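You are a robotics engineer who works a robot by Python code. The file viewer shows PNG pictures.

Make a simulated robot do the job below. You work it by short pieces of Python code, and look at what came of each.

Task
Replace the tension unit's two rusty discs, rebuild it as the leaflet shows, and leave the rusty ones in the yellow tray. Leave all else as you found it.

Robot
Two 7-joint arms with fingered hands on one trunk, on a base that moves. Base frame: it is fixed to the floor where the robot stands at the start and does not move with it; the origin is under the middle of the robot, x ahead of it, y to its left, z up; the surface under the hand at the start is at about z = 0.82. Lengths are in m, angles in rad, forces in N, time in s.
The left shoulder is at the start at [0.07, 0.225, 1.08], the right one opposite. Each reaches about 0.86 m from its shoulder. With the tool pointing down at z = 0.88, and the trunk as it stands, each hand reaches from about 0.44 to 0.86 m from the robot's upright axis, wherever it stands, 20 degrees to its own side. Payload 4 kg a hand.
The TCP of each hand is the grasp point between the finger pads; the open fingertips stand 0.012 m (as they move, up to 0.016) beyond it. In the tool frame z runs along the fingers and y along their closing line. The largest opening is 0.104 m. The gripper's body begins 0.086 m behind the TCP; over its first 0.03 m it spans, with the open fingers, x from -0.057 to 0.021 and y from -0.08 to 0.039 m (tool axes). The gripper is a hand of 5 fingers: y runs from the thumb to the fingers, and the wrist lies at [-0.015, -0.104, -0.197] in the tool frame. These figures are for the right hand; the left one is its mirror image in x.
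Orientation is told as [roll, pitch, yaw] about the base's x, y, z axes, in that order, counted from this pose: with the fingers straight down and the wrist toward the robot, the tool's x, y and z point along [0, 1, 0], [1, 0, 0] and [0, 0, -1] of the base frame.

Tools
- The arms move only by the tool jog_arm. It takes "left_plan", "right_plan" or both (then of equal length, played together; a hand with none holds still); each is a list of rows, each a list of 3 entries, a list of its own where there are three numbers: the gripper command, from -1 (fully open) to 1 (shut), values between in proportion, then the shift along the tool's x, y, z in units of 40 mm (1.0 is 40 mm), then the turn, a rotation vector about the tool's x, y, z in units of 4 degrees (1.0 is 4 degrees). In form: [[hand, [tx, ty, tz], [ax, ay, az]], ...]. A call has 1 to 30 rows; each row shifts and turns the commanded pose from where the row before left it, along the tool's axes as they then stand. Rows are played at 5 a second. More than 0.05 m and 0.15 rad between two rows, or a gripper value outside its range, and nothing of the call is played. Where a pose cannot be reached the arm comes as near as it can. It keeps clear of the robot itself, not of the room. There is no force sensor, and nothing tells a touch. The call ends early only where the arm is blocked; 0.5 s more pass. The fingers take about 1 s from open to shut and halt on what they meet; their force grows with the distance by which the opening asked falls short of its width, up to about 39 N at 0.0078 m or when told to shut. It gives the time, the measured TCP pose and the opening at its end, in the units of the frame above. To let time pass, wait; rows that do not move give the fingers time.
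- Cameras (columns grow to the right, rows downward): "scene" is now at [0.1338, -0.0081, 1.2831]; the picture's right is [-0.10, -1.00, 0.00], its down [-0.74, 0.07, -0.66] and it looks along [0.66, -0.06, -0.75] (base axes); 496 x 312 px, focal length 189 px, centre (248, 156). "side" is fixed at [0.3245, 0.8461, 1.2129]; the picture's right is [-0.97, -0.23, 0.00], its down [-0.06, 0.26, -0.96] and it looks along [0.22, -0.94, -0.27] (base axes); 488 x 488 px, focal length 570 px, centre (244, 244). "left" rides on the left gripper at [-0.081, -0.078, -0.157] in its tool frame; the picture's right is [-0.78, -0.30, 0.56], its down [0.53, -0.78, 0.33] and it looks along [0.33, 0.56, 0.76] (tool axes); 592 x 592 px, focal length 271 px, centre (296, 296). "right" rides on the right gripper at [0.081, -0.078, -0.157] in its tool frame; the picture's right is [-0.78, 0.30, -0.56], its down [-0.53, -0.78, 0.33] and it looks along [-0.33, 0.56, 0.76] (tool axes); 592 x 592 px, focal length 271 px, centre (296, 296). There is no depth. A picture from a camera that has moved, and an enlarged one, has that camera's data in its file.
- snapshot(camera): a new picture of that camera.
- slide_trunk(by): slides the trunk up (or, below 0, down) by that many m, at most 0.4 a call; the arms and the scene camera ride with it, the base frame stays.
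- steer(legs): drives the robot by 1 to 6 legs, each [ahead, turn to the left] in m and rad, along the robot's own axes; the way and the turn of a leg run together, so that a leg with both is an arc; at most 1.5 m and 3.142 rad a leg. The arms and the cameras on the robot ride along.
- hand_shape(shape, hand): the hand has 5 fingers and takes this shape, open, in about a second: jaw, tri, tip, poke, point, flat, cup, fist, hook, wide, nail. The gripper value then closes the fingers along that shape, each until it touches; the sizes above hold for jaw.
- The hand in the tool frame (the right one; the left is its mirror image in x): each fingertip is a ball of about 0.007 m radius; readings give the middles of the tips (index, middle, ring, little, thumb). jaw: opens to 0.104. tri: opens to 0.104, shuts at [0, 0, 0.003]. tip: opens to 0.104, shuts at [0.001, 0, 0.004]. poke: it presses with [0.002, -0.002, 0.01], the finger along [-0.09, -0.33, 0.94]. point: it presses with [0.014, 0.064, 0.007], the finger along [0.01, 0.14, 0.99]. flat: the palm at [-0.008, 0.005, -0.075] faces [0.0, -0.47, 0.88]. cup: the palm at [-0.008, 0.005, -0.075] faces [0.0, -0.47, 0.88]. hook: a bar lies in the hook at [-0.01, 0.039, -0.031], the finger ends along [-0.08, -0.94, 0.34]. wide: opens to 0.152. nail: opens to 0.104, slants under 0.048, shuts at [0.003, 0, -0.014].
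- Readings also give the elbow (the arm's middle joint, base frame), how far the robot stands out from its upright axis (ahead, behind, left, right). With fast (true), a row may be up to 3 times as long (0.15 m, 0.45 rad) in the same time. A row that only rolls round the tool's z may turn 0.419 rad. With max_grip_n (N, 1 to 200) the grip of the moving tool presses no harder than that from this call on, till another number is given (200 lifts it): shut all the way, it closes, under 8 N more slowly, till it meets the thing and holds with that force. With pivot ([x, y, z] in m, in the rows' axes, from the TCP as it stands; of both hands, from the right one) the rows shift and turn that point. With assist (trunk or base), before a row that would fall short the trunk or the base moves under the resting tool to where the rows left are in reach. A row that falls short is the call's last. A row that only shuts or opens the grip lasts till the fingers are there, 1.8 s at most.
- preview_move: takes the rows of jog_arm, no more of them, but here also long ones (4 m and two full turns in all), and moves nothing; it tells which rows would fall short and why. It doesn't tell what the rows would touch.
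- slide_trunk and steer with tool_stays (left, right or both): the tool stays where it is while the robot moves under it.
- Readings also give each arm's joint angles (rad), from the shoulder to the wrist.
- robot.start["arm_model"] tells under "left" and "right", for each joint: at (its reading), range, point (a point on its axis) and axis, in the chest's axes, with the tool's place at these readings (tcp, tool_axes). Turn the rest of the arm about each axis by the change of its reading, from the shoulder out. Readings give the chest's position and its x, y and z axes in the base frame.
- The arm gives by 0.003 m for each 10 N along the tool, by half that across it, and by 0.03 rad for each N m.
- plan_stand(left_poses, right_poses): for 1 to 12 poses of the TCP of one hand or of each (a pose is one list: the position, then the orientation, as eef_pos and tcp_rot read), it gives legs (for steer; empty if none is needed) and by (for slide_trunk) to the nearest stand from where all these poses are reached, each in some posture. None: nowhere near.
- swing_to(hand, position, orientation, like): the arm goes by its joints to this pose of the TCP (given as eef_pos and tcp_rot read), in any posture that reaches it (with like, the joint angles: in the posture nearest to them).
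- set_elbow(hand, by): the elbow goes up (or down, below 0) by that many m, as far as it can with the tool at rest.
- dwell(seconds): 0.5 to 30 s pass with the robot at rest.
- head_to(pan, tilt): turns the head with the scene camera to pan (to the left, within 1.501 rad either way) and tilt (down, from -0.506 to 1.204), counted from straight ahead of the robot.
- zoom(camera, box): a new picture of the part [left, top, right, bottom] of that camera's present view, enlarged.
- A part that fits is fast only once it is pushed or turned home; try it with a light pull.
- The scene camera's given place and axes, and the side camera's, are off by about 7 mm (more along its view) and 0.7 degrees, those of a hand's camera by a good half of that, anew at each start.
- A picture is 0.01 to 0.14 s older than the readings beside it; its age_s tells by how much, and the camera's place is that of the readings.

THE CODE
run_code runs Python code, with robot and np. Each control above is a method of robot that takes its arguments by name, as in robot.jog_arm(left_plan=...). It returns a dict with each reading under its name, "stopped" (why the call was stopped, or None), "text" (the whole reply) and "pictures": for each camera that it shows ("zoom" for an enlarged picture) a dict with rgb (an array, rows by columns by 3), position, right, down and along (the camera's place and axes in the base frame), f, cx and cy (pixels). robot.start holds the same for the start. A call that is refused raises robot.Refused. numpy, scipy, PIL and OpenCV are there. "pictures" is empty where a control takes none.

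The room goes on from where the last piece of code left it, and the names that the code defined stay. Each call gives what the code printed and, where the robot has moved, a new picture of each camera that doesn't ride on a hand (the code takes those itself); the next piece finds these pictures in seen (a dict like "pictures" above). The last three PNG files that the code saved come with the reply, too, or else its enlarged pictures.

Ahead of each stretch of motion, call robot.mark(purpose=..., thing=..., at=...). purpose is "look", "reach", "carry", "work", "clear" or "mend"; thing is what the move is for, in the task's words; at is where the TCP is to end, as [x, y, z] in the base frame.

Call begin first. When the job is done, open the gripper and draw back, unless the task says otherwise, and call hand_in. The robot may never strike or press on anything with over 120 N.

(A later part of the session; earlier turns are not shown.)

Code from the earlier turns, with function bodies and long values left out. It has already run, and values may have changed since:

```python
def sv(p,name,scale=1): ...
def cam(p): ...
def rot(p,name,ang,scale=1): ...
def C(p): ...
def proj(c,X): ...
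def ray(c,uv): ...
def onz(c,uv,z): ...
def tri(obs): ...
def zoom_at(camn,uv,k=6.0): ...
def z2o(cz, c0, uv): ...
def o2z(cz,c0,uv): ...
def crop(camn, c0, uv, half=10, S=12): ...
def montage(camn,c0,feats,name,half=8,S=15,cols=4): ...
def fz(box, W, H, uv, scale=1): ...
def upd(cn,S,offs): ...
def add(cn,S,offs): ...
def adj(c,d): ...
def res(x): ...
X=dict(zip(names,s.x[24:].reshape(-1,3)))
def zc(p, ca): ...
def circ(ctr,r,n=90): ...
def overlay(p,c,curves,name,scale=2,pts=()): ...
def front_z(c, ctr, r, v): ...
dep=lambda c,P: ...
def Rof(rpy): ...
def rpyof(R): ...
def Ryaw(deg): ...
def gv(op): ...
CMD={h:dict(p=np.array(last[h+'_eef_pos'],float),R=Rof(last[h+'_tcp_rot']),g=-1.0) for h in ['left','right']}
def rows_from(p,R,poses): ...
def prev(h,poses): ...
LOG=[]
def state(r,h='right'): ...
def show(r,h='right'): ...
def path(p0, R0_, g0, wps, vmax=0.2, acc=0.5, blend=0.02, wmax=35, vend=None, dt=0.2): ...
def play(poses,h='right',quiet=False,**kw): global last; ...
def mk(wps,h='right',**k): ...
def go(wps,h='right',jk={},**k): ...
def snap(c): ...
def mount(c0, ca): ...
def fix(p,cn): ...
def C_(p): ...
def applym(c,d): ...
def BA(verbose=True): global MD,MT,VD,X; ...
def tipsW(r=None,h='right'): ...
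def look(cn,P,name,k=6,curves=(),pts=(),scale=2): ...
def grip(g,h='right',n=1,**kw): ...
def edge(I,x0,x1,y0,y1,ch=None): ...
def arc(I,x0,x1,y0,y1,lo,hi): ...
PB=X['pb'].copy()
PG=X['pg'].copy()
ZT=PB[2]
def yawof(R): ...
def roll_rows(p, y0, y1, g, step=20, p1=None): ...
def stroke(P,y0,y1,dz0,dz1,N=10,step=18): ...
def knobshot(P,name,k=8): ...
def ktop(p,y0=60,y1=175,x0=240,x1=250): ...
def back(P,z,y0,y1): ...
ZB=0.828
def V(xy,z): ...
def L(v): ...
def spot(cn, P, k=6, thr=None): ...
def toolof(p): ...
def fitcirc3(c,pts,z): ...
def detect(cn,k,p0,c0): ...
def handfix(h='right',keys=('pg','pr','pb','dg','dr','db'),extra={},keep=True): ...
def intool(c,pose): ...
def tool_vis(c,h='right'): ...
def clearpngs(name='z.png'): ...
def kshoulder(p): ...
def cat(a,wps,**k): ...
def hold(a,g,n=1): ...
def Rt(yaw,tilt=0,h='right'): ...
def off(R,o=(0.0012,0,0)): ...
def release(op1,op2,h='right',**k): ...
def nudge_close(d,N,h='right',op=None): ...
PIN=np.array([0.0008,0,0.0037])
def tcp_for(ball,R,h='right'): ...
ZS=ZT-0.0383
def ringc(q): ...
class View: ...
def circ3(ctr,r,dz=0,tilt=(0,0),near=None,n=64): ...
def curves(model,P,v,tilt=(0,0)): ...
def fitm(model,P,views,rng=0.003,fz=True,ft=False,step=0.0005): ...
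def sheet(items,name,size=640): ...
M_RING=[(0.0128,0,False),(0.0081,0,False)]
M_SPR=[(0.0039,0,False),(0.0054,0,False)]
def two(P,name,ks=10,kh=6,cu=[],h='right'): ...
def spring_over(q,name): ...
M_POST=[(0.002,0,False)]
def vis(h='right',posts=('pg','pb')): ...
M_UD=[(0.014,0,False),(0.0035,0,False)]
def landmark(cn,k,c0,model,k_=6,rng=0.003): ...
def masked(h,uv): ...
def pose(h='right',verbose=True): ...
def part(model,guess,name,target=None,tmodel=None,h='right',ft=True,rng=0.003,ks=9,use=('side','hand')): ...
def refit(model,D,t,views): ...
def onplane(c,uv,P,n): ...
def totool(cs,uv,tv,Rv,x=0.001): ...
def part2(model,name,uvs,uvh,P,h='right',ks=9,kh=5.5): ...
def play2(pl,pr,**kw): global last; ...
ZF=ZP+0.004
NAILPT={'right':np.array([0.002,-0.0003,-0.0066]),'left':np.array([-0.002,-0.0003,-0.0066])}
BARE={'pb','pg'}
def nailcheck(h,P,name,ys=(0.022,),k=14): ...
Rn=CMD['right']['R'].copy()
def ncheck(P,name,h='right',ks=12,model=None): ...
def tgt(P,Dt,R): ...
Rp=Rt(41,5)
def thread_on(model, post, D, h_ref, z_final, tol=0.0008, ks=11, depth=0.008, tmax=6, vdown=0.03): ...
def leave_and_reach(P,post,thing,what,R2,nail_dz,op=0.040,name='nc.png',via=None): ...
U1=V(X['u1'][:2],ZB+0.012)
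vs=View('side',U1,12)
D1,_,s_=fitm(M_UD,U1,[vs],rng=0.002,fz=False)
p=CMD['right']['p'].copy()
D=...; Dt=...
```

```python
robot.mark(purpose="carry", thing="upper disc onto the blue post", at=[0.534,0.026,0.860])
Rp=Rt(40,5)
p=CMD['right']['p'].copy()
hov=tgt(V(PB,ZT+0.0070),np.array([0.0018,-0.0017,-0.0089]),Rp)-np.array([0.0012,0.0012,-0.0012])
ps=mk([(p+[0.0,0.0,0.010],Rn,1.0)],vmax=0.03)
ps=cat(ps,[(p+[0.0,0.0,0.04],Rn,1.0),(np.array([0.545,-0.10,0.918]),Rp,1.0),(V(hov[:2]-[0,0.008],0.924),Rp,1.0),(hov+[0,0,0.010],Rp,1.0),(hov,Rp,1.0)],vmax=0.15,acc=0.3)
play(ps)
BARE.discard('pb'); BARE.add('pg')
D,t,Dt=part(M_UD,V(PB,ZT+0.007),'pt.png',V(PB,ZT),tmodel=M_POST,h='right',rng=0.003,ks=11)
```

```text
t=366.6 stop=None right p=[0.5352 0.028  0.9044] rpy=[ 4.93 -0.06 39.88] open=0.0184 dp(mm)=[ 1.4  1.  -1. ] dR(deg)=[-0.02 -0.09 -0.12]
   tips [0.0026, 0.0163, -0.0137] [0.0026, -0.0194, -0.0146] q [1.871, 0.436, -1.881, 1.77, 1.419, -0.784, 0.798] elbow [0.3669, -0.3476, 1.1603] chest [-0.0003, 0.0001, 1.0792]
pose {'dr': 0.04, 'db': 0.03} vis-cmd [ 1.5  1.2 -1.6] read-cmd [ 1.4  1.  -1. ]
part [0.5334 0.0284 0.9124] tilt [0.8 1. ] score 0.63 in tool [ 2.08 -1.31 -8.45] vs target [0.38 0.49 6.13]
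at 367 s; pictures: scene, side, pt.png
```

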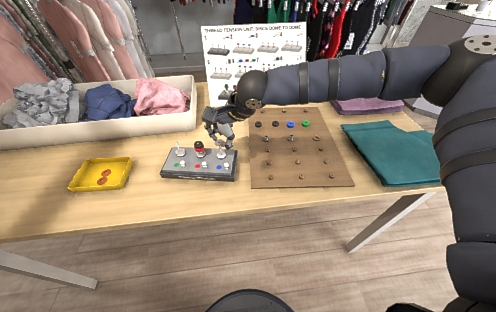

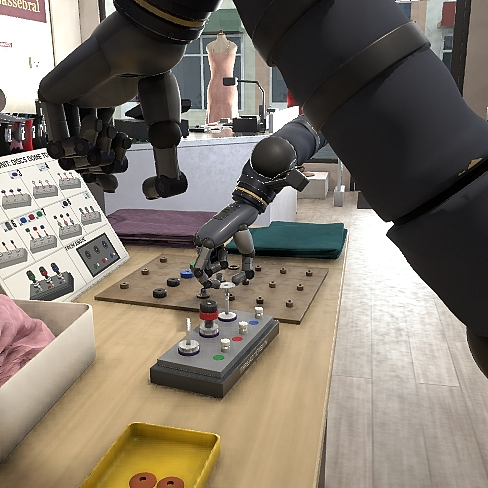

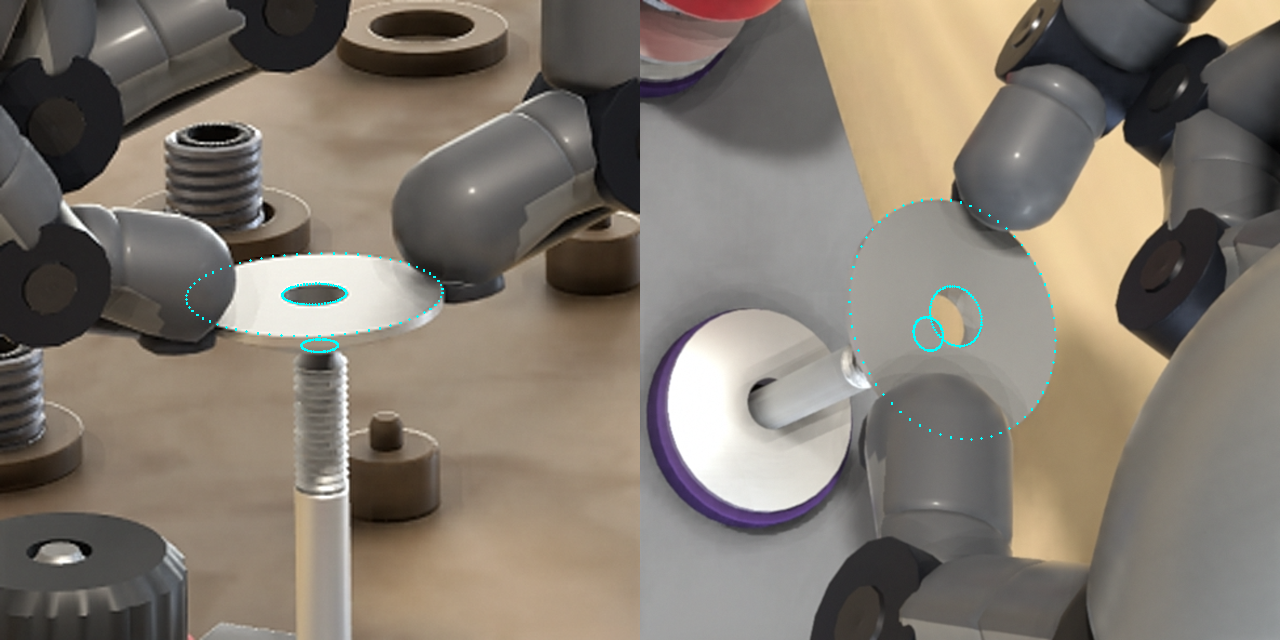

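```python
D,t,Dt=thread_on(M_UD,PB,D,0.004,ZS+0.0006)
print(M_SPR,M_RING,PIN,X['r0'],X['r1'])
for t_,h,p,R,r in LOG:
    if h=='right' and 186<t_<219:
        print(t_,np.round(p,4),r['right_opening'],np.round(np.degrees(r['right_tcp_rot']),1),r['right_fingertips'][0],r['right_fingertips'][4])
```

```text
t=368.1 stop=None right p=[0.5353 0.0254 0.8936] rpy=[ 4.93 -0.06 39.88] open=0.0184 dp(mm)=[ 1.8 -1.2 -1.7] dR(deg)=[-0.02 -0.09 -0.12]
   tips [0.0026, 0.0163, -0.0137] [0.0026, -0.0194, -0.0146] q [1.852, 0.436, -1.892, 1.775, 1.388, -0.773, 0.813] elbow [0.3648, -0.3481, 1.1604] chest [-0.0001, 0.0, 1.0792]
pose {'dr': 0.02, 'db': 0.02} vis-cmd [ 1.3  0.9 -2.2] read-cmd [ 1.8 -1.2 -1.7]
part [0.5329 0.0277 0.9016] tilt [0.7 1. ] score 0.61 in tool [ 2.05 -1.35 -8.37] vs target [-0.17 -0.22 -4.66]
t=369.6 stop=None right p=[0.5347 0.0275 0.861 ] rpy=[ 4.93 -0.06 39.88] open=0.0179 dp(mm)=[ 1.1  0.7 -1.2] dR(deg)=[-0.02 -0.09 -0.12]
   tips [0.0026, 0.0163, -0.0137] [0.0026, -0.0194, -0.0146] q [1.796, 0.426, -1.93, 1.772, 1.295, -0.728, 0.864] elbow [0.3702, -0.3415, 1.1449] chest [-0.0004, 0.0002, 1.0819]
pose {'dr': 0.04, 'db': 0.02} vis-cmd [ 1.4  1.1 -0.6] read-cmd [ 1.1  0.7 -1.2]
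part [0.5331 0.0281 0.8702] tilt [0.8 1.5] score 0.65 in tool [ 2.14 -1.32 -8.47] vs target [0.01 0.16 1.69]
[(0.0039, 0, False), (0.0054, 0, False)] [(0.0128, 0, False), (0.0081, 0, False)] [0.0008 0.     0.0037] [ 0.62022782 -0.1280199   0.83183537] [ 0.612588   -0.21784125  0.83184022]
187.0 [ 0.69   -0.235   0.8396] 0.0216 [ 0.1 -0.1 14.9] [0.0001, 0.0164, 0.004] [0.0, -0.021, 0.0035]
188.9 [ 0.69   -0.235   0.8396] 0.0471 [ 0.1  0.  14.9] [0.0001, 0.0325, 0.0041] [-0.0006, -0.0295, 0.0034]
193.0 [0.5334 0.0267 0.883 ] 0.0295 [ 7.9  0.2 14.7] [-0.0002, 0.022, 0.0042] [0.0001, -0.0234, 0.003]
194.9 [0.534  0.0256 0.884 ] 0.0086 [ 7.9  0.2 14.7] [0.0005, 0.0099, 0.0038] [-0.0002, -0.0136, 0.0025]
198.8 [ 0.6147 -0.2197  0.8518] 0.0091 [ 7.9  0.2 14.7] [0.0006, 0.0106, 0.0038] [0.001, -0.013, 0.0031]
200.1 [ 0.6142 -0.2188  0.8426] 0.0088 [ 7.9  0.2 14.7] [0.0007, 0.0096, 0.004] [0.001, -0.0141, 0.0036]
202.2 [ 0.6142 -0.2188  0.8426] 0.0268 [ 7.9  0.2 14.7] [0.0003, 0.0218, 0.0046] [0.0001, -0.0226, 0.0026]
206.6 [0.5562 0.1531 0.883 ] 0.0268 [ 7.8 -0.1 24.6] [0.0003, 0.0218, 0.0046] [0.0001, -0.0226, 0.0026]
208.1 [0.5558 0.1523 0.8843] 0.0074 [ 7.8 -0.1 24.6] [0.0012, 0.01, 0.0053] [0.0002, -0.0134, 0.0032]
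212.0 [ 0.6195 -0.129   0.8495] 0.0073 [ 7.8  0.2 20.1] [0.0012, 0.01, 0.0053] [0.0002, -0.0134, 0.0032]
213.1 [ 0.621  -0.129   0.8432] 0.0071 [ 7.7  0.1 20.1] [0.0006, 0.0098, 0.0037] [0.0, -0.014, 0.0029]
215.2 [ 0.621  -0.129   0.8432] 0.0267 [ 7.7  0.2 20.1] [-0.0005, 0.0222, 0.004] [0.0001, -0.0234, 0.0036]
at 370 s; pictures: scene, side, pt1.png, pt.png
```

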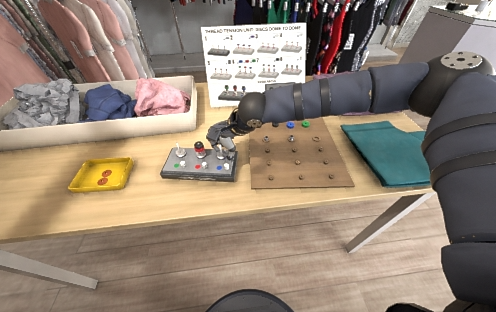

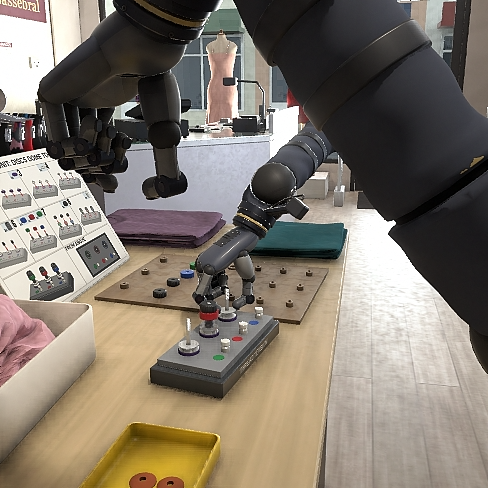

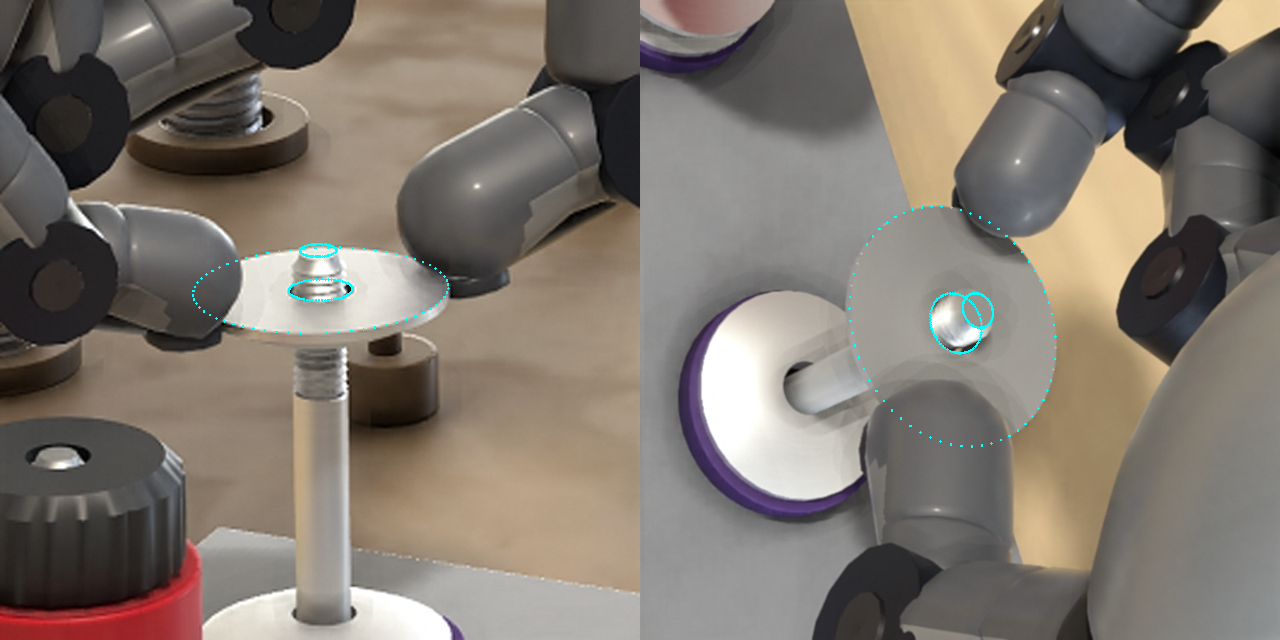

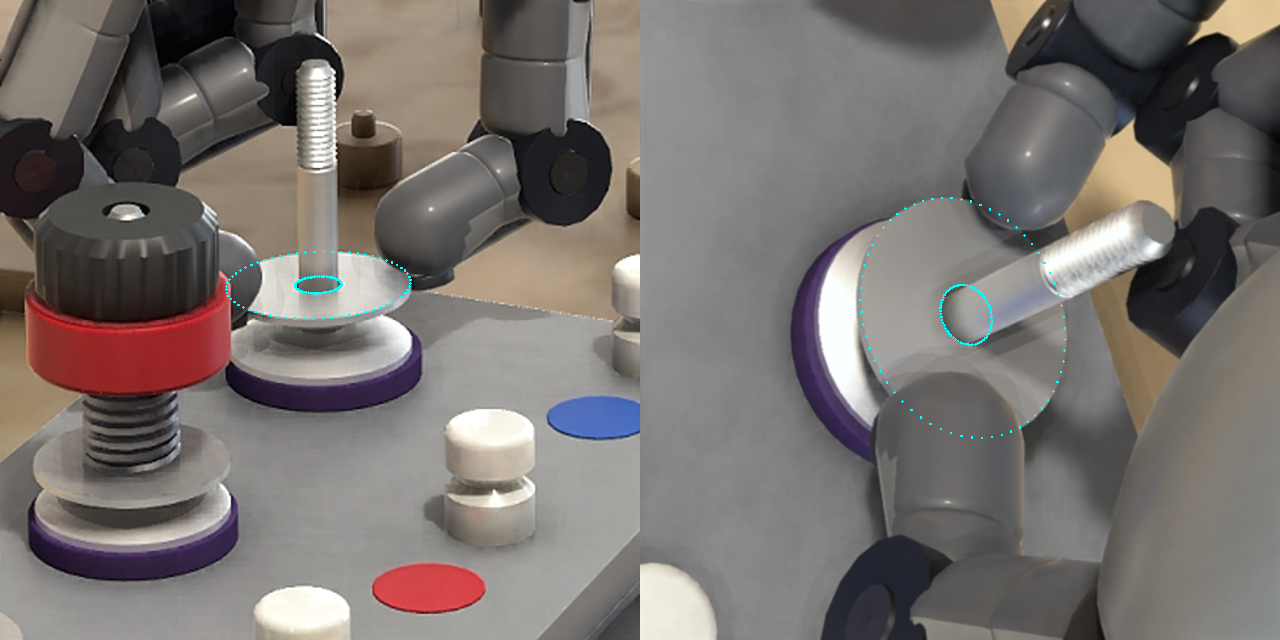

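```python
p=CMD['right']['p'].copy()
play([(p+[0,0,-0.0017],Rp,1.0)],quiet=True)
robot.mark(purpose="clear", thing="upper disc on the blue post", at=[0.535,0.026,0.912])
release(0.026,0.035)
p=CMD['right']['p'].copy(); away=-Rp[:,0]*0.001; away[2]=0
Rs=Rt(20,8)
ps=mk([(p+away+[0,0,0.012],Rp,gv(0.035)),(V(p+away,0.915),Rp,gv(0.036)),(np.array([0.56,-0.02,0.922]),Rt(33,6),gv(0.04)),(np.array([0.615,-0.115,0.895]),Rs,gv(0.05))],vmax=0.12)
play(ps,quiet=True)
vs=View('side',V(PB,ZF+0.015),8); overlay(vs.p,vs.c,[],'nc.png',scale=1.4)
SP0=V(X['r0'][:2],ZB+0.016)
vs=View('side',SP0,12); Q,_,s_=fitm(M_SPR,SP0,[vs],rng=0.002,fz=False); print(SP0,Q,s_)
tp=tcp_for(V(SP0,ZB+0.0118),Rs)
robot.mark(purpose="reach", thing="spring for the green post", at=[float(x) for x in tp])
last=robot.hand_shape(shape='tip',hand='right'); CMD['right']['g']=-1.0
err=np.array([0.0004,0.0006,-0.0012])
ps=mk([(tp-err+[0,0.002,0.032],Rs,gv(0.045)),(tp-err+[0,0,0.016],Rs,gv(0.032))],vmax=0.05)
play(ps)
BARE.update({'pb','pg'})
D,t,Dt=part(M_SPR,SP0,'pt.png',SP0,h='right',rng=0.0024,ks=12,ft=False)
```

```text
[ 0.62022782 -0.1280199   0.844     ] [ 0.61841122 -0.12651054  0.844     ] 0.9409213141495898
t=376.9 stop=None right p=[ 0.6211 -0.1301  0.8596] rpy=[ 7.85 -0.17 19.65] open=0.0355 dp(mm)=[ 0.8 -0.3 -1. ] dR(deg)=[-0.08 -0.21 -0.35]
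   tips [0.0009, 0.0212, 0.0041] [0.0004, -0.0273, 0.003] q [1.794, 0.698, -1.976, 1.632, 1.395, -0.702, 0.771] elbow [0.3306, -0.4255, 1.1299] chest [-0.0009, 0.0005, 1.0789]
pose {'r2': 0.02} vis-cmd [ 1.9 -0.2 -1.6] read-cmd [ 0.8 -0.3 -1. ]
part [ 0.619  -0.1285  0.8433] tilt [0. 0.] score 0.9 in tool [ 0.33 -2.48 15.9 ] vs target [-1.18 -0.51 -0.73]
at 377 s; pictures: scene, side, nc.png, pt.png
```

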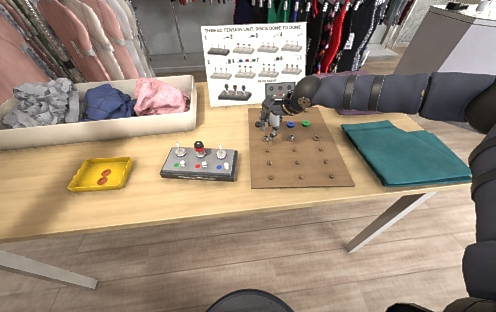

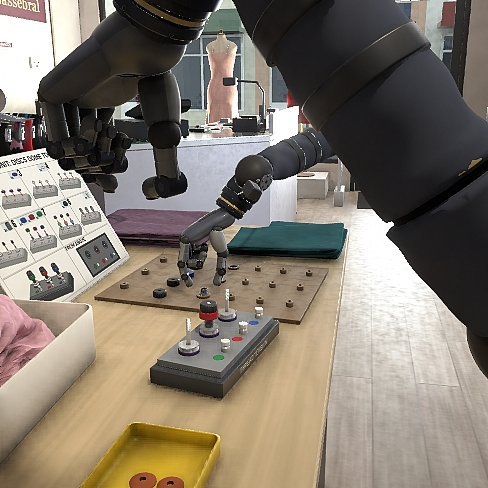

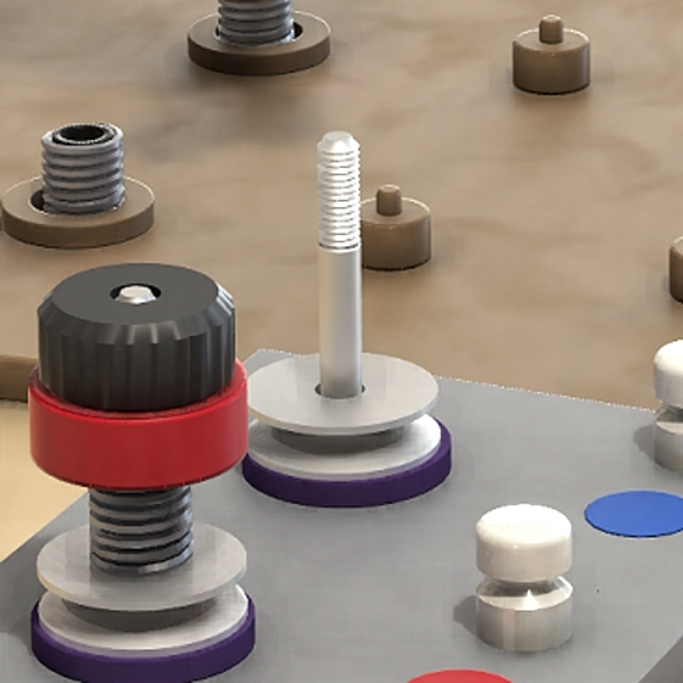

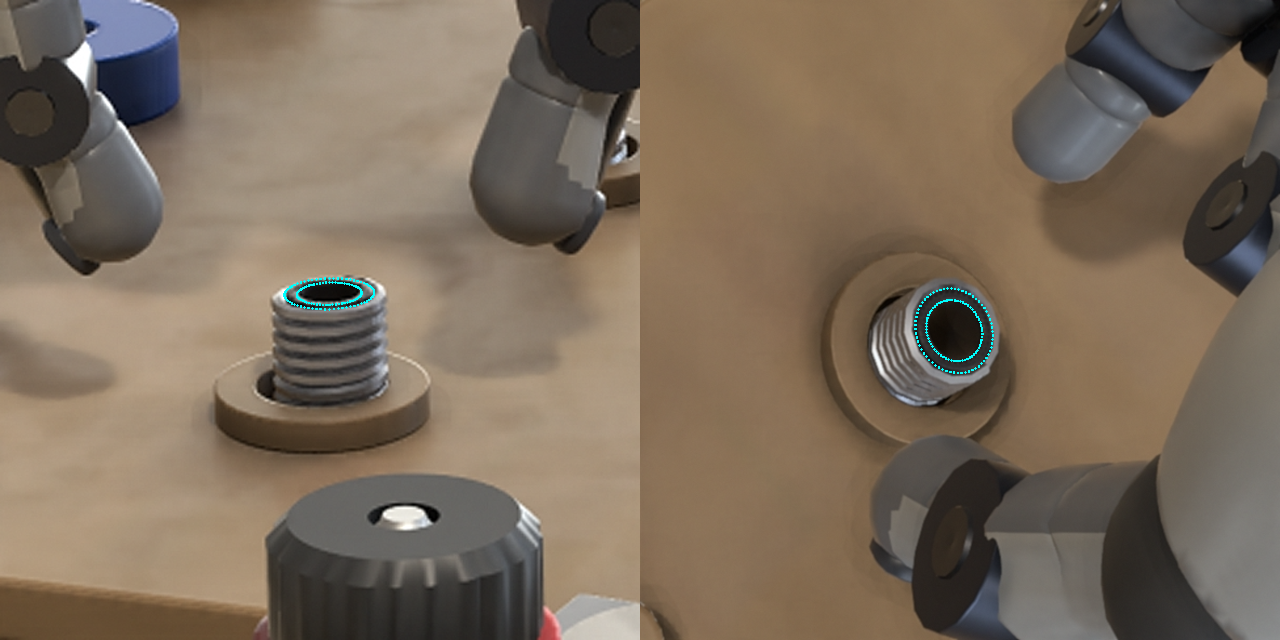

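```python
SPT=np.array([0.0013,-0.0014,-0.0002])
mv=Rs@(Dt-SPT); print(mv)
p=CMD['right']['p'].copy()
go([(p+mv*[1,1,0.3],Rs,gv(0.029)),(p+mv,Rs,gv(0.028))],vmax=0.03)
D,t,Dt=part(M_SPR,D,'pt0.png',SP0,h='right',rng=0.0012,ks=12,ft=False)
mv=Rs@(Dt-SPT); print(mv)
if np.linalg.norm(mv)<0.002:
    nudge_close(mv*0.8,4,'right')
    D,t,Dt=part(M_SPR,D,'pt.png',SP0,h='right',rng=0.0018,ks=12,ft=False)
```

```text
[-0.00144918  0.00083499 -0.01607921]
t=378.1 stop=None right p=[ 0.6178 -0.1287  0.842 ] rpy=[ 7.85 -0.29 19.65] open=0.0275 dp(mm)=[-1.   0.3 -2.5] dR(deg)=[-0.04 -0.32 -0.35]
   tips [0.0002, 0.0201, 0.0038] [-0.0004, -0.0218, 0.0028] q [1.763, 0.696, -1.983, 1.637, 1.347, -0.679, 0.803] elbow [0.3328, -0.4226, 1.1192] chest [-0.0009, 0.0005, 1.0789]
pose {'r2': 0.02} vis-cmd [ 1.5 -1.2 -3.2] read-cmd [-1.   0.3 -2.5]
part [ 0.6192 -0.1293  0.843 ] tilt [0. 0.] score 0.88 in tool [ 1.5  -0.75 -1.54] vs target [-1.04 -1.24 -1.04]
[0.00060848 0.0002378  0.0013558 ]
t=379.8 stop=None right p=[ 0.6192 -0.1286  0.8422] rpy=[ 7.85 -0.17 19.65] open=0.0066 dp(mm)=[-0.1  0.2 -3.4] dR(deg)=[-0.08 -0.21 -0.35]
   tips [0.001, 0.0108, 0.0048] [-0.0005, -0.0127, 0.0034] q [1.765, 0.696, -1.981, 1.635, 1.351, -0.682, 0.799] elbow [0.3318, -0.421, 1.1226] chest [-0.0008, 0.0005, 1.0789]
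pose {'r2': 0.01} vis-cmd [ 1.6  0.2 -2.9] read-cmd [-0.1  0.2 -3.4]
part [ 0.6199 -0.1276  0.8438] tilt [0. 0.] score 0.86 in tool [ 1.45 -0.6  -1.03] vs target [-0.3   0.46 -0.17]
at 380 s; pictures: scene, side, pt0.png, pt.png
```

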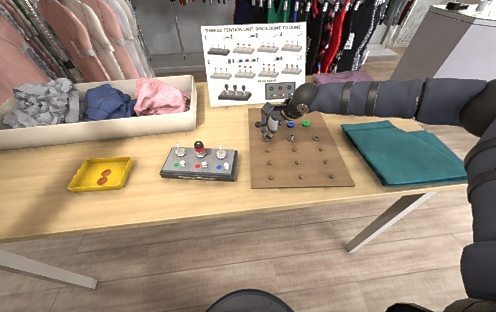

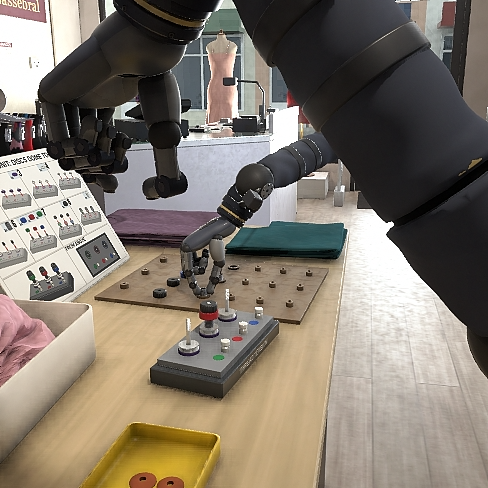

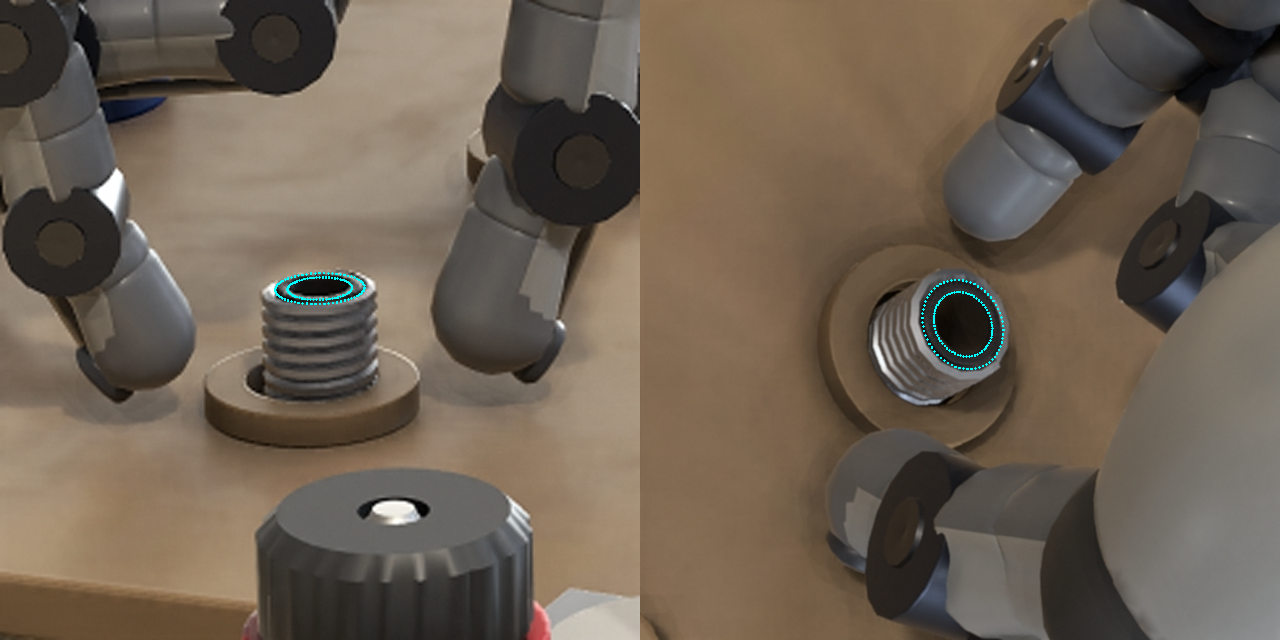

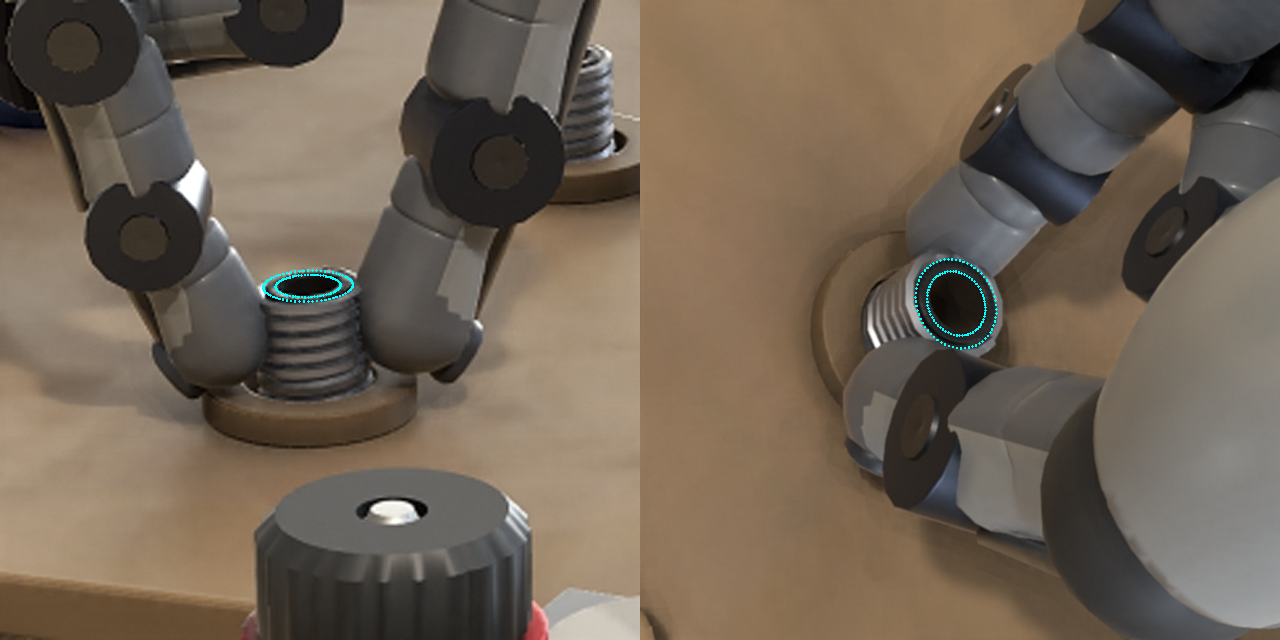

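```python
robot.mark(purpose="carry", thing="spring onto the green post", at=[0.556,0.153,0.884])
Rg=Rt(25,8)
p=CMD['right']['p'].copy()
hov=tgt(V(PG,ZT+0.016+0.004),np.array([0.0014,-0.0009,-0.0008]),Rg)-np.array([0.0007,0.0017,-0.0018])
ps=mk([(p+[0.0,0.0,0.010],Rs,1.0)],vmax=0.03)
ps=cat(ps,[(p+[0.0,0.0,0.04],Rs,1.0),(np.array([0.595,-0.06,0.935]),Rs,1.0),(np.array([0.57,0.06,0.945]),Rg,1.0),(V(hov[:2]+[0.001,-0.008],0.945),Rg,1.0),(hov+[0,0,0.008],Rg,1.0),(hov,Rg,1.0)],vmax=0.15,acc=0.3)
play(ps)
BARE.discard('pg'); BARE.add('pb')
M_SPR2=M_SPR+[(0.0066,-0.0158,True)]
D,t,Dt=part(M_SPR2,V(PG,ZT+0.020),'pt.png',V(PG,ZT),tmodel=M_POST,h='right',rng=0.003,ks=11)
```

```text
t=383.5 stop=None right p=[0.5565 0.1523 0.9251] rpy=[ 8.02 -0.17 24.87] open=0.0066 dp(mm)=[ 0.2  0.5 -2. ] dR(deg)=[ 0.09 -0.15 -0.13]
   tips [0.001, 0.0108, 0.0048] [-0.0005, -0.0127, 0.0034] q [1.885, 0.045, -1.848, 1.447, 1.389, -0.901, 1.171] elbow [0.3871, -0.2193, 1.1739] chest [-0.0009, 0.0007, 1.0792]
pose {'dg': 0.09, 'dr': 0.08, 'db': 0.06, 'pr': 0.22, 'pb': 0.03} vis-cmd [ 0.4  1.6 -1.7] read-cmd [ 0.2  0.5 -2. ]
part [0.5558 0.1544 0.9264] tilt [-0.4  0.1] score 0.78 in tool [ 1.46 -0.45 -0.87] vs target [ 0.13  0.12 20.14]
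at 383 s; pictures: scene, side, pt.png
```

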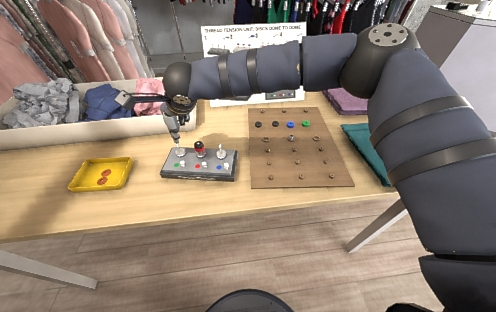

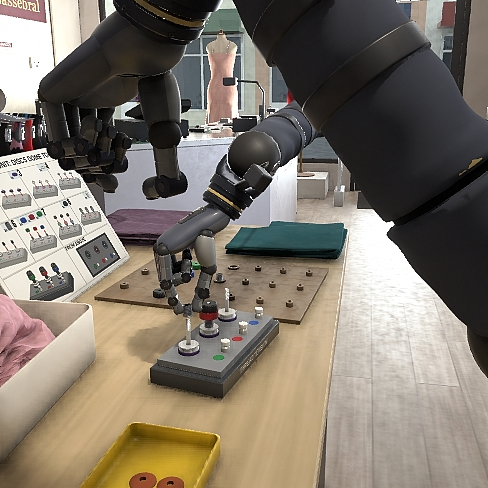

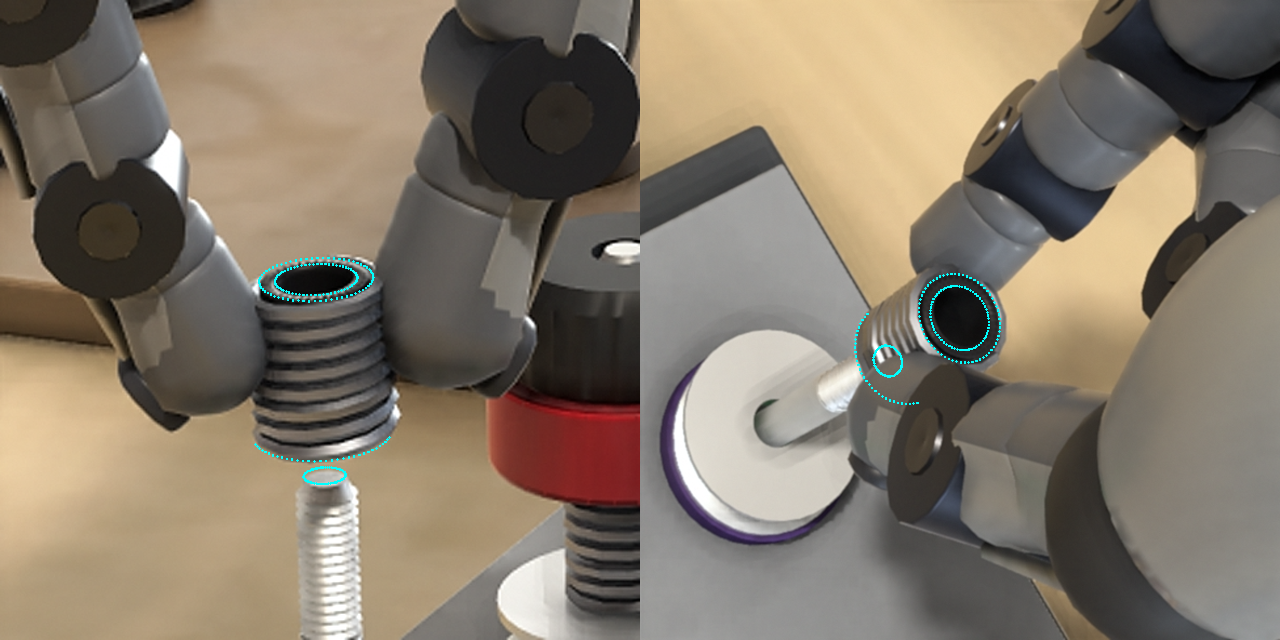

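```python
D=D+np.array([-0.0002,-0.0004,0])
D,t,Dt=thread_on(M_SPR2,PG,D,0.016,ZS+0.016+0.0008,depth=0.010,tmax=9)
```

```text
t=385.2 stop=None right p=[0.5565 0.1507 0.9112] rpy=[ 8.02 -0.17 24.87] open=0.0066 dp(mm)=[ 0.2 -1.3 -1.7] dR(deg)=[ 0.09 -0.15 -0.13]
   tips [0.001, 0.0108, 0.0048] [-0.0005, -0.0127, 0.0034] q [1.862, 0.045, -1.862, 1.456, 1.358, -0.887, 1.194] elbow [0.3893, -0.2206, 1.1684] chest [-0.0008, 0.0007, 1.0792]
pose {'dg': 0.17, 'dr': 0.1, 'db': 0.08, 'pr': 0.15, 'pb': 0.05} vis-cmd [ 0.3  0.4 -1.3] read-cmd [ 0.2 -1.3 -1.7]
part [0.556  0.1533 0.9125] tilt [1.  1.3] score 0.77 in tool [ 1.21 -0.23 -0.69] vs target [ 0.33 -0.92  6.26]
t=386.7 stop=None right p=[0.5568 0.1516 0.8833] rpy=[ 8.02 -0.17 24.87] open=0.0065 dp(mm)=[ 0.7 -1.1 -1.9] dR(deg)=[ 0.09 -0.15 -0.13]
   tips [0.001, 0.0108, 0.0048] [-0.0005, -0.0127, 0.0034] q [1.822, 0.033, -1.906, 1.457, 1.297, -0.846, 1.243] elbow [0.391, -0.2141, 1.1572] chest [0.0005, 0.0009, 1.0814]
pose {'dg': 0.21, 'dr': 0.12, 'db': 0.19, 'pr': 0.14, 'pb': 0.11} vis-cmd [-0.1  0.7 -2. ] read-cmd [ 0.7 -1.1 -1.9]
part [0.5556 0.1543 0.8838] tilt [-0.2  0.6] score 0.69 in tool [ 1.12  0.02 -0.44] vs target [-0.06  0.04 -0.97]
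at 387 s; pictures: scene, side, pt1.png, pt.png
```

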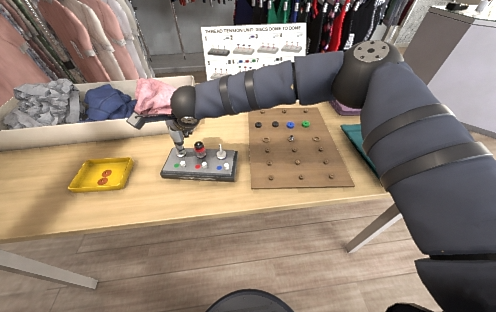

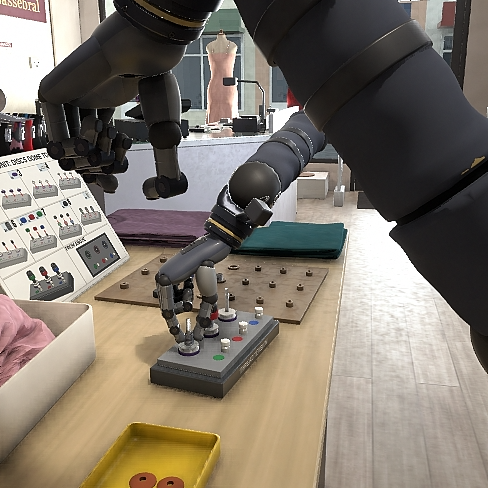

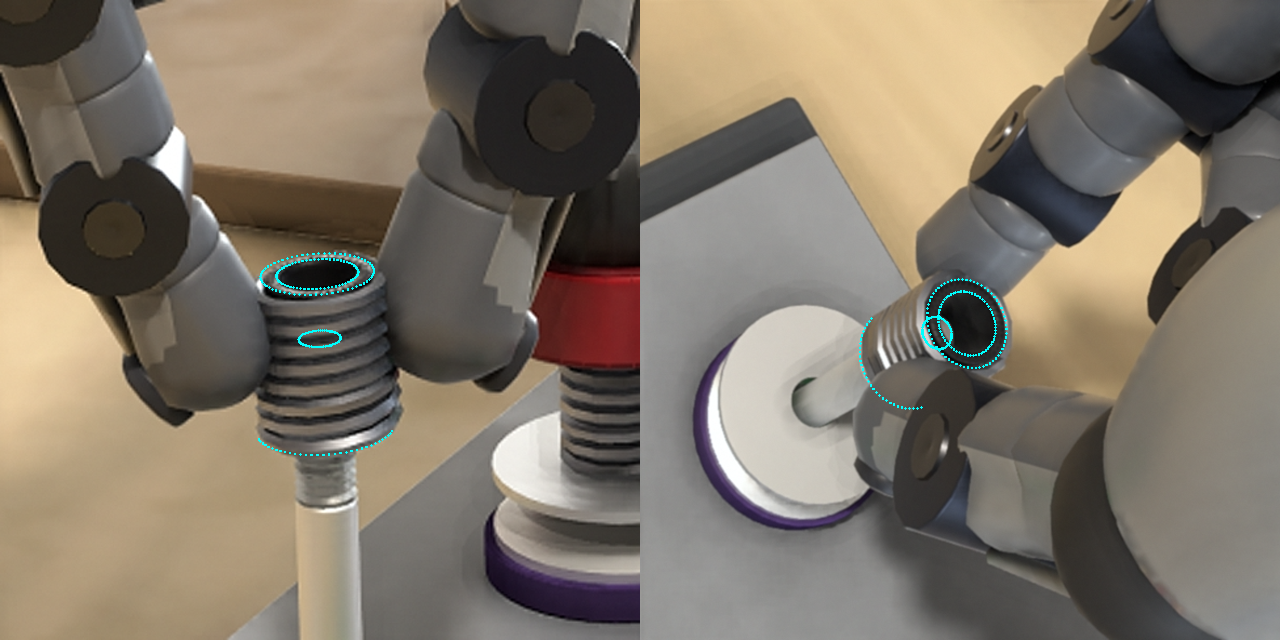

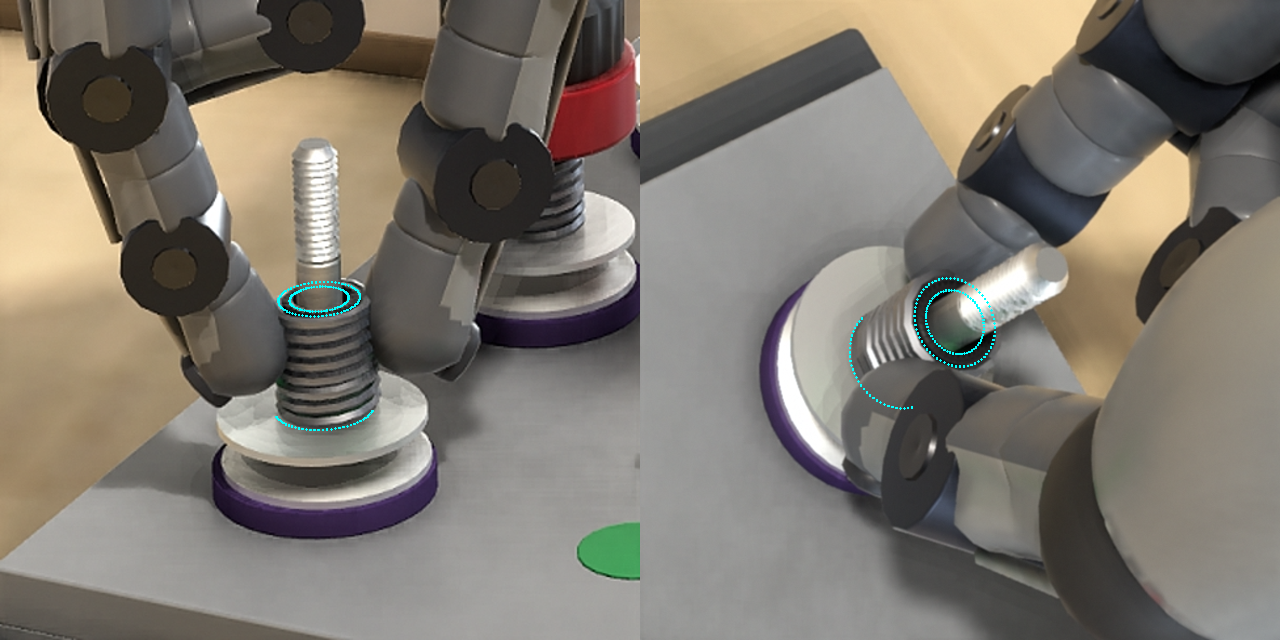

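```python
robot.mark(purpose="clear", thing="spring on the green post", at=[0.556,0.152,0.925])
release(0.016,0.026)
p=CMD['right']['p'].copy()
SP1=V(X['r1'][:2],ZB+0.016)
Rs1=Rt(15,8)
tp=tcp_for(V(SP1,ZB+0.0118),Rs1)
play(mk([(V(p,0.922),Rg,gv(0.028))],vmax=0.08),quiet=True)
vs=View('side',V(PG,ZF+0.02),8); overlay(vs.p,vs.c,[],'nc.png',scale=1.4)
robot.mark(purpose="reach", thing="spring for the blue post", at=[float(x) for x in tp])
err=np.array([0.001,0.0,-0.002])
ps=mk([(V(p+[0.003,-0.012,0],0.936),Rg,gv(0.028)),(np.array([0.59,-0.03,0.934]),Rs,gv(0.028)),(tp-err+[0,0.01,0.05],Rs1,gv(0.028)),(tp-err+[0,0,0.016],Rs1,gv(0.028))],vmax=0.18,acc=0.35)
play(ps)
BARE.update({'pb','pg'})
D,t,Dt=part(M_SPR,SP1,'pt.png',SP1,h='right',rng=0.0024,ks=12,ft=False)
```

```text
t=393.0 stop=None right p=[ 0.6113 -0.2193  0.8599] rpy=[ 7.96 -0.06 15.01] open=0.0276 dp(mm)=[-0.6 -0.2 -1.5] dR(deg)=[-0.02 -0.06  0.01]
   tips [0.0007, 0.0203, 0.0042] [0.0002, -0.0212, 0.0036] q [1.808, 0.906, -1.988, 1.682, 1.422, -0.709, 0.667] elbow [0.2833, -0.4731, 1.1237] chest [-0.0005, -0.0007, 1.0816]
pose {'m1': 0.09, 'u2': 0.12, 'r2': 0.03, 'f0': 0.11} vis-cmd [ 0.6  0.8 -1.6] read-cmd [-0.6 -0.2 -1.5]
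part [ 0.613  -0.2174  0.8441] tilt [0. 0.] score 0.85 in tool [-1.43  0.58 15.56] vs target [0.39 0.45 0.11]
at 393 s; pictures: scene, side, nc.png, pt.png
```

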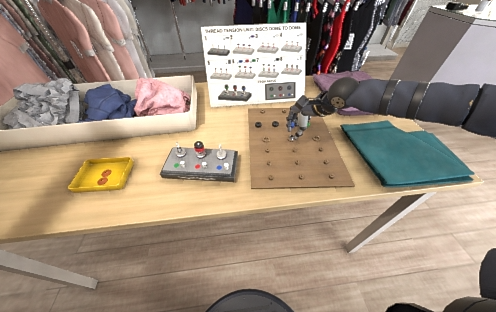

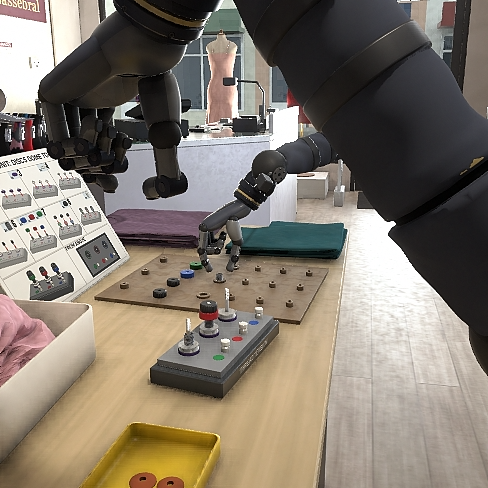

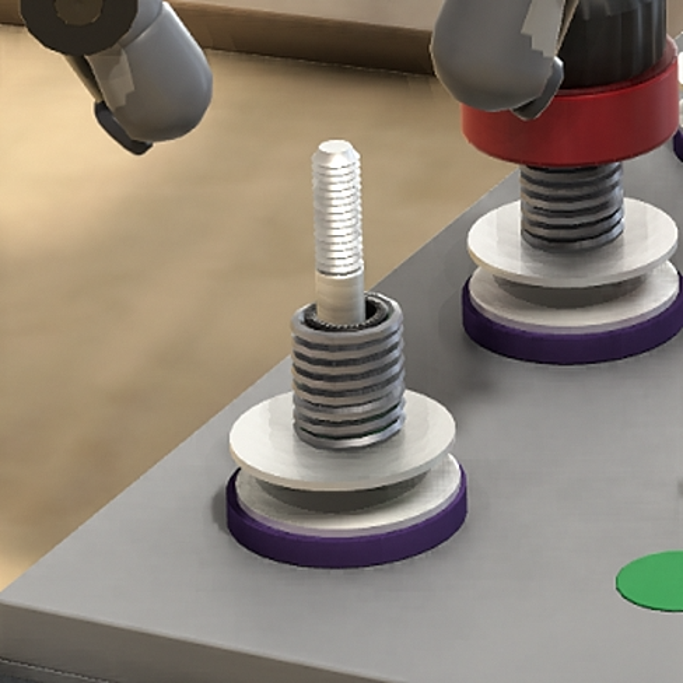

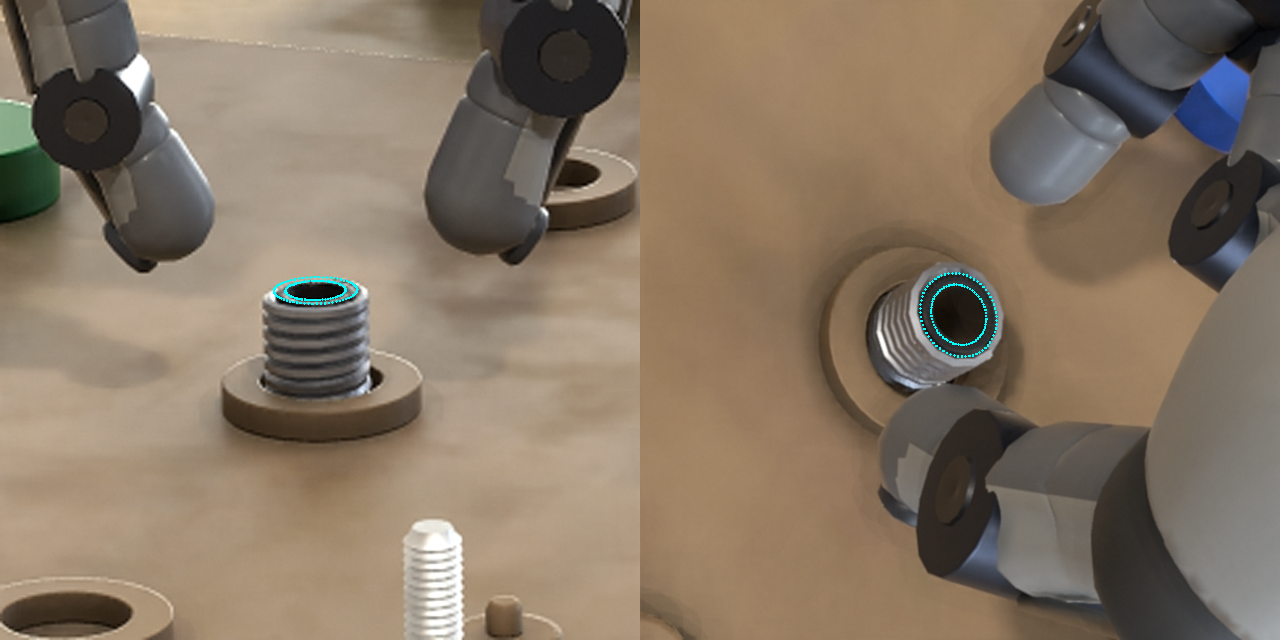

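```python
SPT=np.array([0.0013,-0.0009,0.0002])
mv=Rs1@(Dt-SPT); print(mv)
p=CMD['right']['p'].copy()
go([(p+mv*[1,1,0.3],Rs1,None),(p+mv,Rs1,None)],vmax=0.03)
D,t,Dt=part(M_SPR,D,'pt0.png',SP1,h='right',rng=0.0012,ks=12,ft=False)
mv=Rs1@(Dt-SPT); print(mv)
if np.linalg.norm(mv)<0.0022:
    nudge_close(mv*0.9,4,'right')
    D,t,Dt=part(M_SPR,D,'pt.png',SP1,h='right',rng=0.0018,ks=12,ft=False)
```

```text
[ 0.00157832 -0.00016298 -0.01559398]
t=394.0 stop=None right p=[ 0.6141 -0.2187  0.8453] rpy=[ 7.96  0.06 15.01] open=0.0276 dp(mm)=[ 0.6  0.6 -0.5] dR(deg)=[-0.05  0.05  0.01]
   tips [0.0007, 0.0203, 0.0042] [0.0002, -0.0212, 0.0036] q [1.777, 0.899, -1.991, 1.669, 1.398, -0.682, 0.674] elbow [0.286, -0.4704, 1.1191] chest [-0.0004, -0.0006, 1.0816]
pose {'m1': 0.04, 'u2': 0.15, 'r2': 0.15, 'f0': 0.01} vis-cmd [ 1.2  0.6 -2.3] read-cmd [ 0.6  0.6 -0.5]
part [ 0.613  -0.2176  0.8435] tilt [0. 0.] score 0.88 in tool [ 1.47 -1.37  0.18] vs target [ 0.38  0.23 -0.53]
[-4.91704209e-04  3.78133608e-05  4.27970206e-05]
t=395.7 stop=None right p=[ 0.6136 -0.2194  0.8441] rpy=[ 7.96 -0.06 15.01] open=0.0089 dp(mm)=[ 0.5 -0.2 -1.7] dR(deg)=[-0.02 -0.06  0.01]
   tips [0.0011, 0.0113, 0.0041] [0.0, -0.0135, 0.0032] q [1.803, 0.894, -2.026, 1.674, 1.408, -0.668, 0.681] elbow [0.2881, -0.4705, 1.1224] chest [0.0004, 0.0005, 1.0794]
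pose {'m1': 0.03, 'u2': 0.11, 'r2': 0.16, 'f0': 0.03} vis-cmd [ 0.7 -0.  -2.6] read-cmd [ 0.5 -0.2 -1.7]
part [ 0.6123 -0.2176  0.844 ] tilt [0. 0.] score 0.84 in tool [ 2.06 -0.97 -0.57] vs target [-0.26  0.21  0.03]
at 396 s; pictures: scene, side, pt0.png, pt.png
```

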